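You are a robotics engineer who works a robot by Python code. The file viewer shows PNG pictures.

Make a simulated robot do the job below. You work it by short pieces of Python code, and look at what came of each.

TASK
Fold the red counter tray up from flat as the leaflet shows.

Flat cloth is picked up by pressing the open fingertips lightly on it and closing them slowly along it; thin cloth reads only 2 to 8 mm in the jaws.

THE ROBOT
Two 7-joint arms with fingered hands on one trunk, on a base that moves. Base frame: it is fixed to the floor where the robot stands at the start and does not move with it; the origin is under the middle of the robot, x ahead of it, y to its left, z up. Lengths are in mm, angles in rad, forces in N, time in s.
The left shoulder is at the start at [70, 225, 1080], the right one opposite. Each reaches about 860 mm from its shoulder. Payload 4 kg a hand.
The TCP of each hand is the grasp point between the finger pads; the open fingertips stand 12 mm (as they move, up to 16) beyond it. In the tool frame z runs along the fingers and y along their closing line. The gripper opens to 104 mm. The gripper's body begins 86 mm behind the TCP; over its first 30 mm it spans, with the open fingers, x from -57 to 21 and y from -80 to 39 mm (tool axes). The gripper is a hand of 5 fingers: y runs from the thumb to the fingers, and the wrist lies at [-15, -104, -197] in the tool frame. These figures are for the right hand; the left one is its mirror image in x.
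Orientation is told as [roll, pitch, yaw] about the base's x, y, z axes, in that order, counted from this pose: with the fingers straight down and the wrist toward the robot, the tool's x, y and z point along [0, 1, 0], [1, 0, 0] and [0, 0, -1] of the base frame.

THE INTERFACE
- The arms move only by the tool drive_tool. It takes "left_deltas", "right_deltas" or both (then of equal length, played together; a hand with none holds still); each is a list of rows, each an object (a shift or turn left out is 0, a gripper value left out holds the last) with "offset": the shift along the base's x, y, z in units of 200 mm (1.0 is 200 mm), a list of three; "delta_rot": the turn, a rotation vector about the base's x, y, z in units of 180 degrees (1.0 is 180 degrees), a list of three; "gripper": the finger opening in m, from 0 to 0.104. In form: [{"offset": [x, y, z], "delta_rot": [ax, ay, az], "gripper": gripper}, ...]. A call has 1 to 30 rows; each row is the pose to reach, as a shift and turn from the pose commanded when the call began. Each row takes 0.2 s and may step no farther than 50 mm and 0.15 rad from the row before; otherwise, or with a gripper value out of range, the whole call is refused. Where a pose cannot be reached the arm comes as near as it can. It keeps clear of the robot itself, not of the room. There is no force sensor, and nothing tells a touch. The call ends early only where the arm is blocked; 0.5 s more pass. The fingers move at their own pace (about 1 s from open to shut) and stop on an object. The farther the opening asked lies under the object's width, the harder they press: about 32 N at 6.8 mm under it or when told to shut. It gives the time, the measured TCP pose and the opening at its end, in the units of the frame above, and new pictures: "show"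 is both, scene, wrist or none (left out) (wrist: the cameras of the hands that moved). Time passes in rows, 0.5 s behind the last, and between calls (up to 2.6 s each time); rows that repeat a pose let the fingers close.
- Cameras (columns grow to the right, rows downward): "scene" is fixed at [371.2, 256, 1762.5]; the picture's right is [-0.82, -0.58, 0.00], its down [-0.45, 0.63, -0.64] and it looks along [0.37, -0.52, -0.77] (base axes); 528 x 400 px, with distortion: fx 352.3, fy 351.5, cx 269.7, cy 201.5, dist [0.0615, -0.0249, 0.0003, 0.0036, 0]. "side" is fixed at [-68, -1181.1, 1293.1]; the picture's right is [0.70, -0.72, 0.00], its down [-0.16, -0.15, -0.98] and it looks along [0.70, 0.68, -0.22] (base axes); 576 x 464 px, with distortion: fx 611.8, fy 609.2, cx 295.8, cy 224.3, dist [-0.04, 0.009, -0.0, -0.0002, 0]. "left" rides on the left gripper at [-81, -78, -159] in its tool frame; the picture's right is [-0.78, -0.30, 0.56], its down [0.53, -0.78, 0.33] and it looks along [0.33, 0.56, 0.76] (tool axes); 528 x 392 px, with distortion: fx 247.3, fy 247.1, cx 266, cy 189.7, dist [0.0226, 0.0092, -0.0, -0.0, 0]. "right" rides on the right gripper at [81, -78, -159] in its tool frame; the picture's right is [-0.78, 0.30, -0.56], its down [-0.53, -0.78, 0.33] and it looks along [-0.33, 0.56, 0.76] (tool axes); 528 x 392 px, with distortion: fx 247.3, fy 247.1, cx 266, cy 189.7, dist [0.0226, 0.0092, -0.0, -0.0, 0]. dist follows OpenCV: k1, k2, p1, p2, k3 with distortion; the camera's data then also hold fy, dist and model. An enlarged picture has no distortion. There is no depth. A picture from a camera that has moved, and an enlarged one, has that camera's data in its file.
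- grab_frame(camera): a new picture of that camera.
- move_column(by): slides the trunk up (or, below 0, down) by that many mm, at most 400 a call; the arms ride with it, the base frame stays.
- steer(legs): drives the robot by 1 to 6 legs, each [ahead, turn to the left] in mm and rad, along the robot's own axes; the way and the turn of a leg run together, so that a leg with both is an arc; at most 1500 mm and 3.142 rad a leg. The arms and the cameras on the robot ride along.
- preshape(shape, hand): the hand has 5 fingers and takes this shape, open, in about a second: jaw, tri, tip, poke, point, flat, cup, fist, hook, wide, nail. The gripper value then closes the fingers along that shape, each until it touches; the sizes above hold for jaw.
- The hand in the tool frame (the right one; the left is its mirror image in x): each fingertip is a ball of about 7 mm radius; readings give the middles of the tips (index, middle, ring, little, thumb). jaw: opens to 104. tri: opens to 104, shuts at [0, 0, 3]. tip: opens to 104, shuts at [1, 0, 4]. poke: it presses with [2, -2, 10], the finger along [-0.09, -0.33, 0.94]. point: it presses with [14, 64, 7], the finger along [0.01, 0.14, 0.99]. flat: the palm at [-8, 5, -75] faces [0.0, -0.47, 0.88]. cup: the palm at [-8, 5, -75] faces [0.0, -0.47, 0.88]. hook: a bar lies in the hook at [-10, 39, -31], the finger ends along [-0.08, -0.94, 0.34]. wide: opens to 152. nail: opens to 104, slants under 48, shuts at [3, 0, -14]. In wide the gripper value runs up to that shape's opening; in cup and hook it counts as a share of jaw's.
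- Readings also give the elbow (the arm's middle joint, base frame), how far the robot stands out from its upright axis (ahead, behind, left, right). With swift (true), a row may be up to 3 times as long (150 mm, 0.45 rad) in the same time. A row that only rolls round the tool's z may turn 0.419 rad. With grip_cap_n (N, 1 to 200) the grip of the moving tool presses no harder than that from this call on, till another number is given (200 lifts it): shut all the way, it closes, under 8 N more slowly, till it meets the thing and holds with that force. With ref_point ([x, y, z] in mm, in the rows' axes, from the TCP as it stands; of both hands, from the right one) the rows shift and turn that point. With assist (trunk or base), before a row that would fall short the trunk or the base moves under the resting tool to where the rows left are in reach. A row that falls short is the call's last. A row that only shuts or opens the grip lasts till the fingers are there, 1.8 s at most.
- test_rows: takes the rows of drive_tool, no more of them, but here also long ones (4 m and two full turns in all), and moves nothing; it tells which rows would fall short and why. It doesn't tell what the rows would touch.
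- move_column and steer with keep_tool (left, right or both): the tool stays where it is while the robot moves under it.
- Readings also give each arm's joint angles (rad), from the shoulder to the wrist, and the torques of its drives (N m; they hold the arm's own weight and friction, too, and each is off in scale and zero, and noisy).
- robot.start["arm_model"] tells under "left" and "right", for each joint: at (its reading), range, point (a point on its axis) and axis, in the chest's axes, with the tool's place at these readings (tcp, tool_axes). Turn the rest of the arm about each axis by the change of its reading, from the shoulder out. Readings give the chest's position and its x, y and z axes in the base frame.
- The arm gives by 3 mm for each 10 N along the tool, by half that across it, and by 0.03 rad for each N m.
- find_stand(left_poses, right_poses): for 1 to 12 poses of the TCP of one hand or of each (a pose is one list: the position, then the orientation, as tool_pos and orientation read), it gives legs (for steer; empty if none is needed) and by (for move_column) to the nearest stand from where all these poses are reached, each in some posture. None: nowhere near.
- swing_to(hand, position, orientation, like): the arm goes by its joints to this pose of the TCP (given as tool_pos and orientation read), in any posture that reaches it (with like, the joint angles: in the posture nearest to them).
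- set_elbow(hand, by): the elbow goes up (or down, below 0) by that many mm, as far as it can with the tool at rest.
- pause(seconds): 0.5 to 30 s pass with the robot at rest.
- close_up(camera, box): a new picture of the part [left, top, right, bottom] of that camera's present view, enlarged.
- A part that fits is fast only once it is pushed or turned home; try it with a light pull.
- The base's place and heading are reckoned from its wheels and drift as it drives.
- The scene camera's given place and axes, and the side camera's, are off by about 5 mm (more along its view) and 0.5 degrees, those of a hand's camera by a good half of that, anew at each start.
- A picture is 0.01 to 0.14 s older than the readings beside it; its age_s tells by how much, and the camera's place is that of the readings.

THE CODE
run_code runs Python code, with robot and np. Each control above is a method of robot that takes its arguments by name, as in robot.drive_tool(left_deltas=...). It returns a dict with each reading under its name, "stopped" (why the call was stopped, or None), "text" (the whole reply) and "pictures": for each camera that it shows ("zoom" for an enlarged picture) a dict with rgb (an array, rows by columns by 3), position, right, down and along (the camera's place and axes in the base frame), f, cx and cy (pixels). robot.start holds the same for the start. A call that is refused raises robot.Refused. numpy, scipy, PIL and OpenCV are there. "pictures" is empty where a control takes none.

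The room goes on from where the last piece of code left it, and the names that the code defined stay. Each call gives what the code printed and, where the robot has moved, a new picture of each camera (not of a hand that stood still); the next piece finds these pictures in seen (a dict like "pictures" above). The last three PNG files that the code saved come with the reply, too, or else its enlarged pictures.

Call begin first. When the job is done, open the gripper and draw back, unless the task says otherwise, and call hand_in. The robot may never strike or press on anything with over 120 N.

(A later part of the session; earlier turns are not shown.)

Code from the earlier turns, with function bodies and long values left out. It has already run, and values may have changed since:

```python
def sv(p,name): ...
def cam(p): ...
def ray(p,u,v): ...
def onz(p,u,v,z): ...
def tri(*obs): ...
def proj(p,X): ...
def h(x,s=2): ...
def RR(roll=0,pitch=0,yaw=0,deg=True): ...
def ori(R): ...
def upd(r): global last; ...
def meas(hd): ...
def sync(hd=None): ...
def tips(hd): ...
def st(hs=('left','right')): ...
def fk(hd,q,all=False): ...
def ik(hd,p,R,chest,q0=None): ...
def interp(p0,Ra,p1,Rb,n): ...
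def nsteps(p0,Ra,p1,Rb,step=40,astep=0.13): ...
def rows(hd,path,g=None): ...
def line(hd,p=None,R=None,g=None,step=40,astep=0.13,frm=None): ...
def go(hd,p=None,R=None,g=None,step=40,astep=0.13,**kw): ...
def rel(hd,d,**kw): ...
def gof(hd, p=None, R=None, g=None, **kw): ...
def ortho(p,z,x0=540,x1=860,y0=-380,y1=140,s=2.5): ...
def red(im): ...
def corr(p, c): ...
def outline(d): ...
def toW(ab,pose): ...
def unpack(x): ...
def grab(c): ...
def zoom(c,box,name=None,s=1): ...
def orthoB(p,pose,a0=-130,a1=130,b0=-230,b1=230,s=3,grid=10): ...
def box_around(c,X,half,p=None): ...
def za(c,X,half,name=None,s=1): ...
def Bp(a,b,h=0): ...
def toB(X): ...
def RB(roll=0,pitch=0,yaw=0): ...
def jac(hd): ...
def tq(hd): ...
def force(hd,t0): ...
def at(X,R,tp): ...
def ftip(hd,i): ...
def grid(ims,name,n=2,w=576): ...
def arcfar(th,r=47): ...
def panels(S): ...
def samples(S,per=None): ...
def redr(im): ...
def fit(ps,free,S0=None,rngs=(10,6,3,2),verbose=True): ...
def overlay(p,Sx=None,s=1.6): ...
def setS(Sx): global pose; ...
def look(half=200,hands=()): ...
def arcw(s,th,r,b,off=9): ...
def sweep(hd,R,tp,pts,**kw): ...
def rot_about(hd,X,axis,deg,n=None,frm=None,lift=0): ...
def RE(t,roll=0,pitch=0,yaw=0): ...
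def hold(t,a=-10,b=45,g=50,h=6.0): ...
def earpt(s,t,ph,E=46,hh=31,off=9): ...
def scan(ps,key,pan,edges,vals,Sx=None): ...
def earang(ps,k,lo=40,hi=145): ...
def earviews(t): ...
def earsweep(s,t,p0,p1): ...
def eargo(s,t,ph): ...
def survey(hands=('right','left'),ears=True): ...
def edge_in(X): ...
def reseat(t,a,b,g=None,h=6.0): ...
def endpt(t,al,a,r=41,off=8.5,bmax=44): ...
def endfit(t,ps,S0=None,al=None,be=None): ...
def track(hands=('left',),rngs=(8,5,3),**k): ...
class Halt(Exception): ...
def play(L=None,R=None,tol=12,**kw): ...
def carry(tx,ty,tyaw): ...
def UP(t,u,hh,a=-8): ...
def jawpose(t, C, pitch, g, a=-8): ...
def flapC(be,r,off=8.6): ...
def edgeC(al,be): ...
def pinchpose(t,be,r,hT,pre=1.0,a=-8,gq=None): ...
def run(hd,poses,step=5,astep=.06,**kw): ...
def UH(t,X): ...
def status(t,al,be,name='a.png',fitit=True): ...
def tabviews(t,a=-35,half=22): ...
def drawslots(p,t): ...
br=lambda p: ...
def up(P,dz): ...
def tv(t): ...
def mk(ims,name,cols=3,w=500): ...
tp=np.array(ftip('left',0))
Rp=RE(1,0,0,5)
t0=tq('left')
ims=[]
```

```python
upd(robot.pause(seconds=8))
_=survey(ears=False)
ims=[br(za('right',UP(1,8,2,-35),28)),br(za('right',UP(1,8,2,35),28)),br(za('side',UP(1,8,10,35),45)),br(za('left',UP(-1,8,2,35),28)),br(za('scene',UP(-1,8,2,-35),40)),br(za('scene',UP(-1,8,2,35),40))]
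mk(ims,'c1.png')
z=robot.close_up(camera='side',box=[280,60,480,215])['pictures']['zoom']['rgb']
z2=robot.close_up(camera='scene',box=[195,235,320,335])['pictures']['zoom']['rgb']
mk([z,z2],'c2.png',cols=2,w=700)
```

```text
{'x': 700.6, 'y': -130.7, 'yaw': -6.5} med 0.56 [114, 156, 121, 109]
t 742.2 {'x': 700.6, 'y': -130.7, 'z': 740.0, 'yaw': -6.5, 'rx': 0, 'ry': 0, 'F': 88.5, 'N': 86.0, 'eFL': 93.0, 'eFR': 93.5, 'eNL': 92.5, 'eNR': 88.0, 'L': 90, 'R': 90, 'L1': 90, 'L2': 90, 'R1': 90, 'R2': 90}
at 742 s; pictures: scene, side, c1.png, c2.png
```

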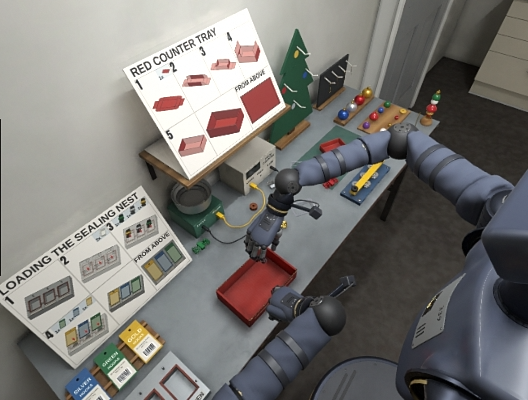

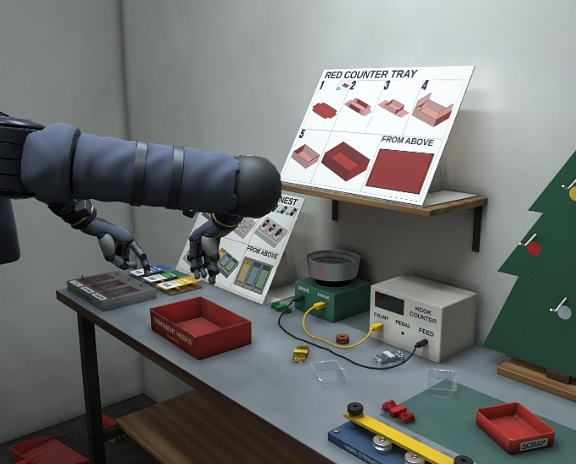

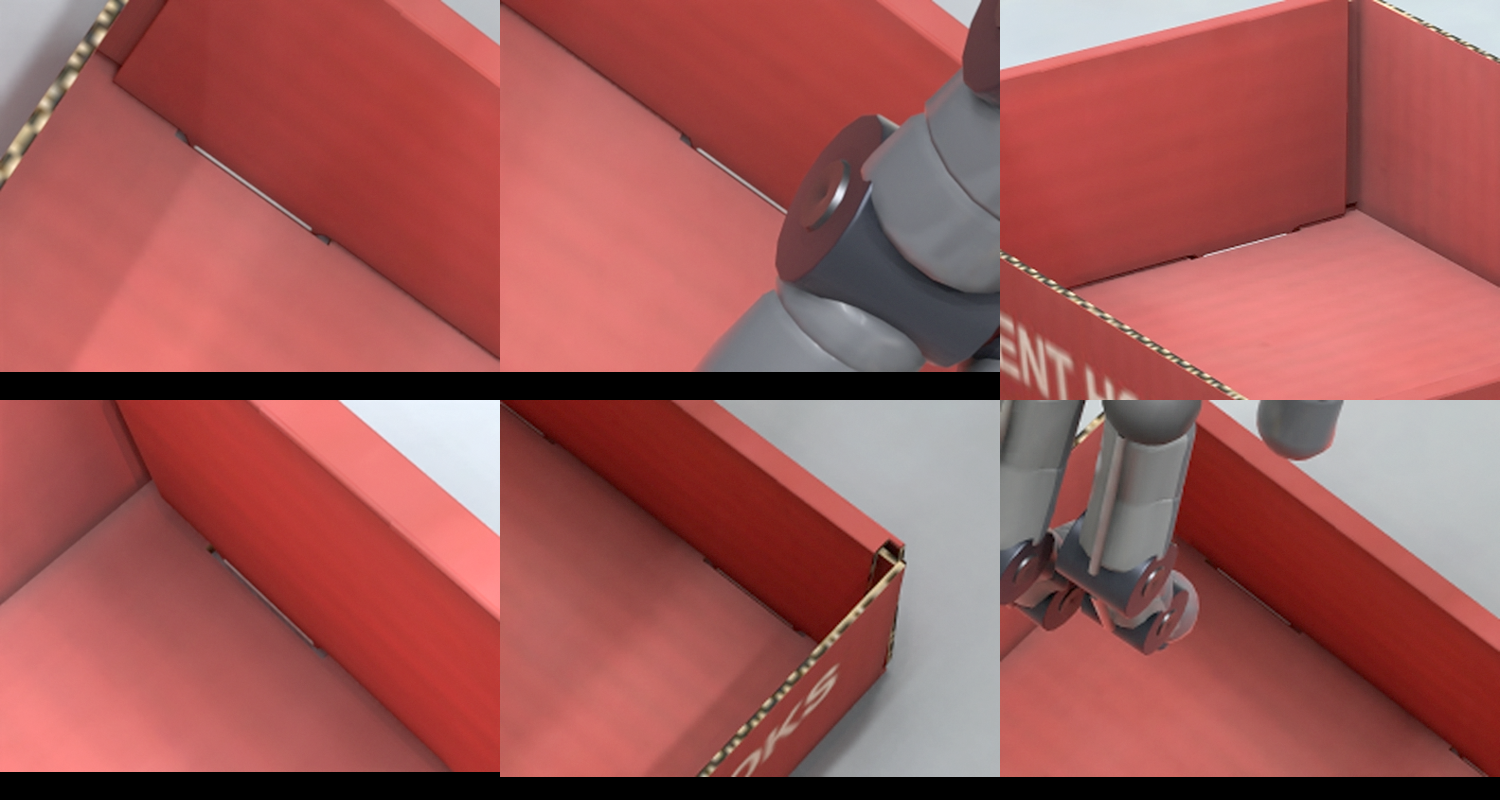

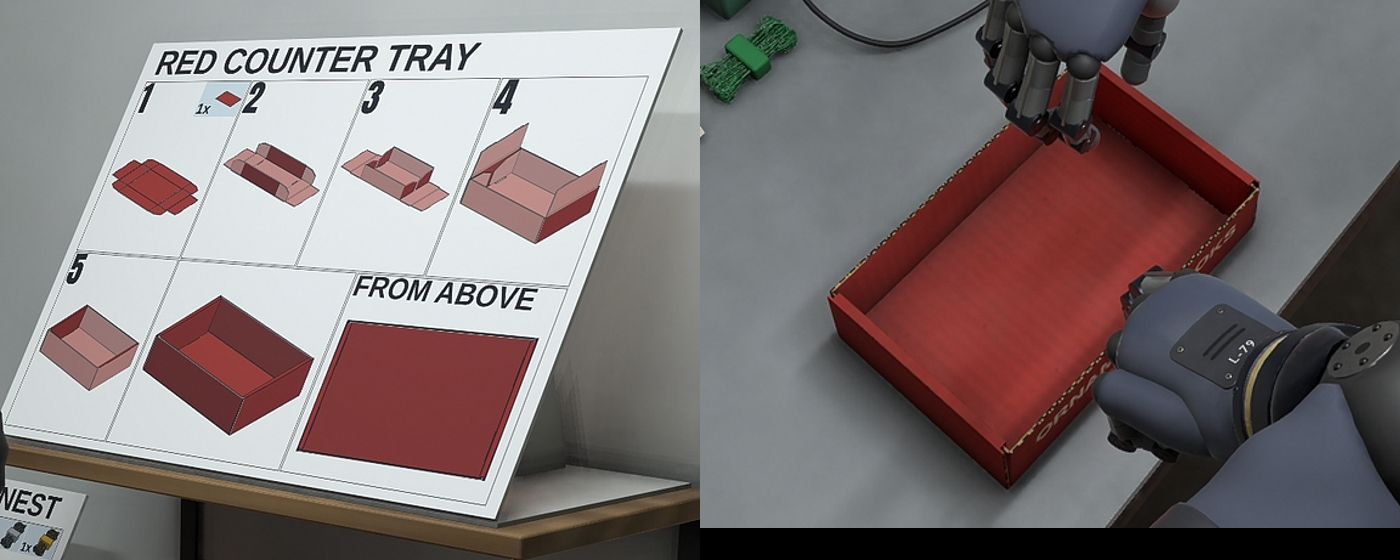

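```python
sync('left');sync('right')
rel('left',[-10,40,60],step=20)
upd(robot.preshape(shape='jaw',hand='left'));sync('left')
go('left',np.array([560,170,980.]),RE(1,0,0,30),g=90,step=20,astep=.08)
rel('right',[0,0,70],step=20)
go('right',np.array([580,-340,980.]),RE(-1,0,0,50),g=90,step=20,astep=.08)
st()
def snap(): return robot.close_up(camera='scene',box=[200,235,315,335])['pictures']['zoom']['rgb']
A=snap();_=survey(hands=(),ears=False)
upd(robot.pause(seconds=15))
B=snap();_=survey(hands=(),ears=False)
import cv2
def red(im):
    im=im.astype(float);return (im[...,0]>1.6*im[...,1])&(im[...,0]>40)
for im in (A,B):
    m=red(im);ys,xs=np.nonzero(m);print(m.sum(),xs.mean().round(2),ys.mean().round(2),im.shape)
mk([A,B],'d1.png',cols=2,w=600)
mk([robot.start['pictures']['scene']['rgb'],grab('scene')['rgb'],robot.start['pictures']['side']['rgb'],grab('side')['rgb']],'d2.png',cols=2,w=760)
```

```text
NOTE ['left hand out of reach, approached as far as the arm can: row 3 (row 3: joint 4 at its end (1 is at the shoulder); short by 8.0 mm and 0.0 rad)']
left off by [  5.2 -16.3 -20.3]
clock: 743.6
left_tool_pos: [542.1, -30.7, 938.7]
left_orientation: [0.006, 0.005, -0.169]
left_opening: 96.0
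left_shape: point
left_fingertips: [[-14.3, 61.9, 0.5], [9.8, -7.0, -57.1], [24.9, -9.2, -62.2], [37.2, -8.7, -67.5], [-18.0, 30.7, -25.7]]
left_joint angles: [1.255, 0.705, -1.562, 2.51, 0.627, -1.667, 1.564]
left_joint torques: [13.0, 1.69, 5.45, 1.89, -0.69, 0.19, -0.23]
left_elbow: [490.3, 308.0, 1119.6]
left hand out of reach, approached as far as the arm can: row 3 (row 3: joint 4 at its end (1 is at the shoulder); short by 8.0 mm and 0.0 rad)
right_tool_pos: [691.8, -170.7, 896.5]
right_orientation: [0.002, 0.0, 1.498]
right_opening: 32.0
right_shape: jaw
right_fingertips: [[6.4, 23.5, 3.4], [-10.4, 23.3, 3.7], [-28.1, 23.3, -0.4], [-41.6, 25.5, -11.7], [0.5, -24.5, 3.5]]
right_joint angles: [1.391, 0.63, -1.641, 1.595, 1.822, -0.862, -0.693]
right_joint torques: [18.42, 0.25, 11.19, 0.72, 0.56, 0.63, -0.14]
right_elbow: [513.2, -517.1, 1150.7]
left joints allow a turn about the tool's z of: [0.0, -1.222]
trunk travel left (down, up): [-694.0, 246.0]
robot x, y, heading: [167.3, -116.3, 0.003]
stands out: [586.0, 270.0, 487.0, 472.0]
chest position: [169.8, -118.0, 1200.1]
chest axes: [[1.0, 0.0004, -0.0001], [-0.0004, 1.0, 0.0], [0.0001, 0.0, 1.0]]
Traceback (most recent call last):
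  File "code92", line 2, in <module>
    rel('left',[-10,40,60],step=20)
    ~~~^^^^^^^^^^^^^^^^^^^^^^^^^^^^
  File "code8", line 33, in rel
    def rel(hd,d,**kw): return go(hd,cmd[hd][0]+np.array(d,float),**kw)
                               ~~^^^^^^^^^^^^^^^^^^^^^^^^^^^^^^^^^^^^^^
  File "code8", line 32, in go
    return play(L=pa,**kw) if hd=='left' else play(R=pa,**kw)
           ~~~~^^^^^^^^^^^
  File "code60", line 16, in play
    print(r['text']);raise Halt(str(r['stopped']))
                     ^^^^^^^^^^^^^^^^^^^^^^^^^^^^^
Halt: None
at 744 s; pictures: scene, left, side
```

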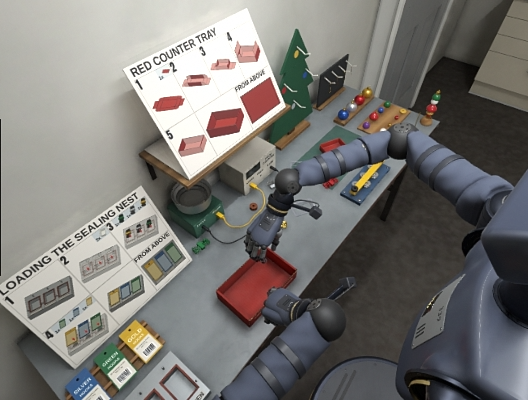

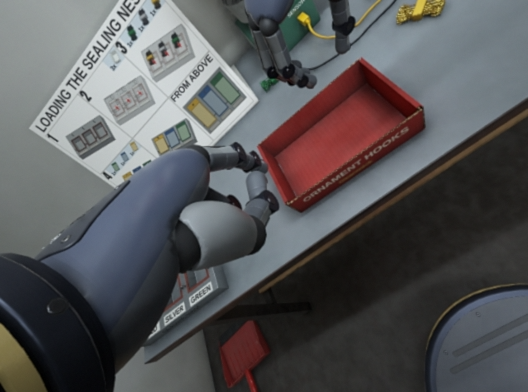

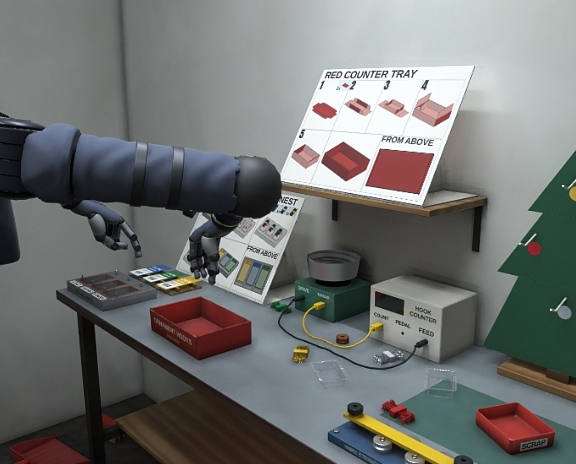

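```python
sync('left');sync('right')
upd(robot.move_column(by=80));sync('left');sync('right')
upd(robot.preshape(shape='jaw',hand='left'));sync('left')
go('right',g=95)
r=robot.steer(legs=[[-160,0]]);upd(r);print(r['stopped']);sync('left');sync('right')
st()
def snap(): return robot.close_up(camera='scene',box=[200,235,315,335])['pictures']['zoom']['rgb']
A=snap()
upd(robot.pause(seconds=15))
B=snap()
def red(im):
    im=im.astype(float);return (im[...,0]>1.6*im[...,1])&(im[...,0]>40)
for im in (A,B):
    m=red(im);ys,xs=np.nonzero(m);print(m.sum(),xs.mean().round(2),ys.mean().round(2),im.shape)
mk([A,B],'d1.png',cols=2,w=600)
mk([robot.start['pictures']['scene']['rgb'],grab('scene')['rgb'],robot.start['pictures']['side']['rgb'],grab('side')['rgb']],'d2.png',cols=2,w=760)
```

```text
None
left pos [ 386.5  -28.8 1017.2] err [0. 0. 0.] ori [ 0.2  0.3 -9.6] open 104.0 jaw q [1.262, 0.702, -1.564, 2.512, 0.634, -1.67, 1.569]
right pos [ 536.3 -169.7  975.4] err [0. 0. 0.] ori [ 0.3  0.  86. ] open 94.4 jaw q [1.403, 0.63, -1.655, 1.595, 1.833, -0.853, -0.696]
51449 255.68 200.58 (399, 528, 3)
51546 255.99 200.41 (399, 528, 3)
at 764 s; pictures: scene, right, left, side, d1.png, d2.png
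```

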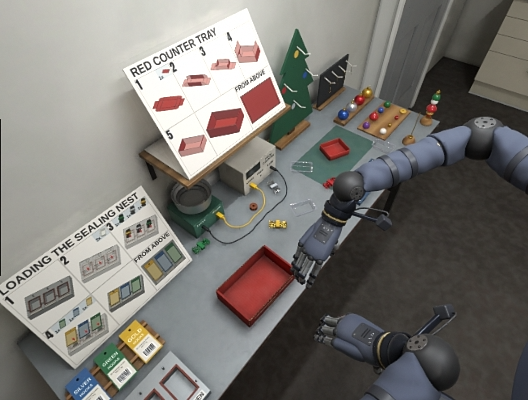

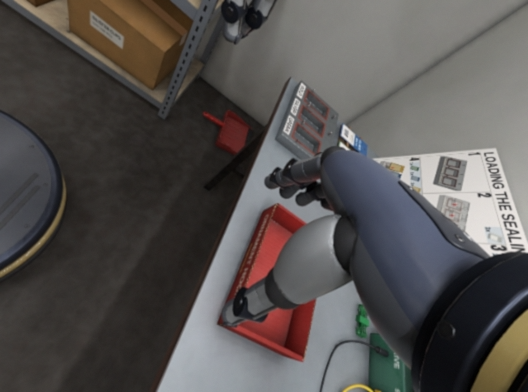

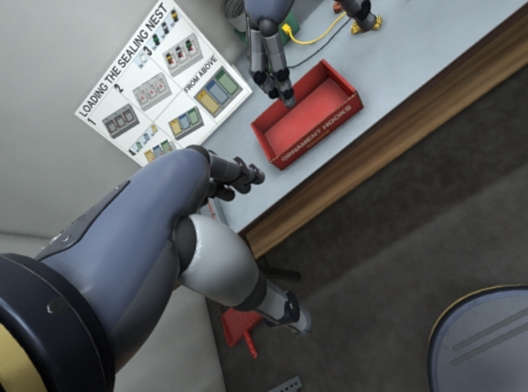

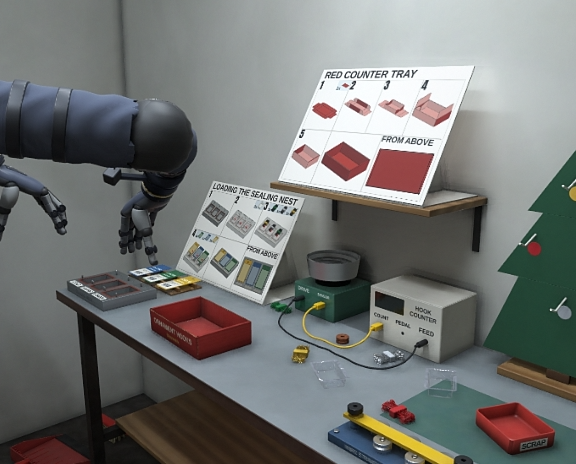

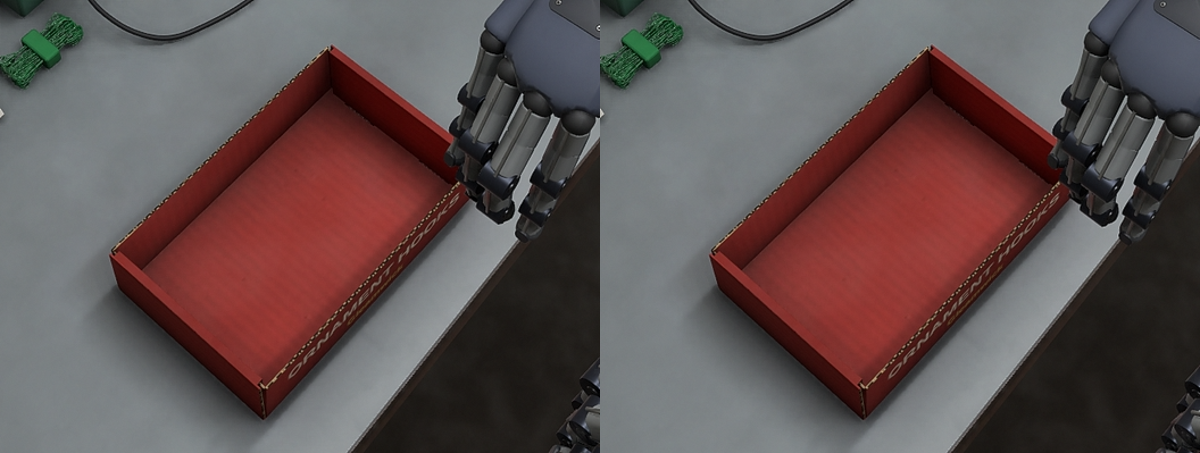

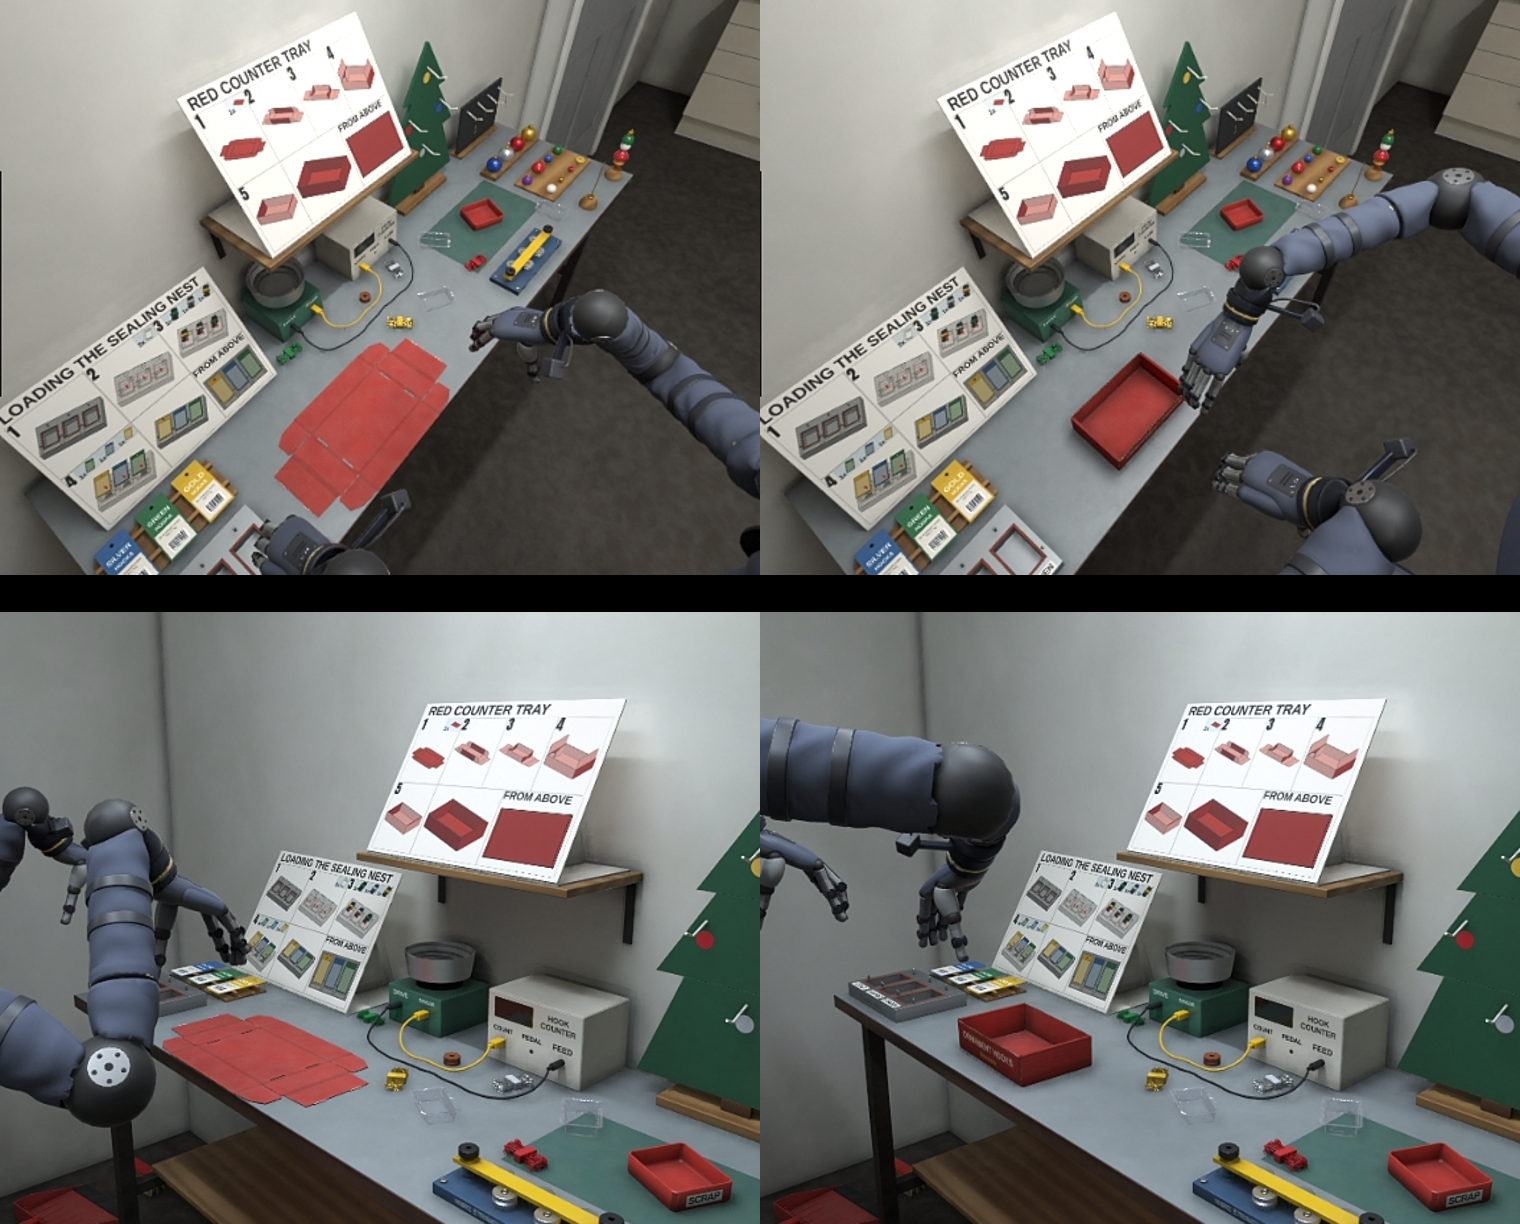

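Request:
hand_in()

```text
Handed in.
```

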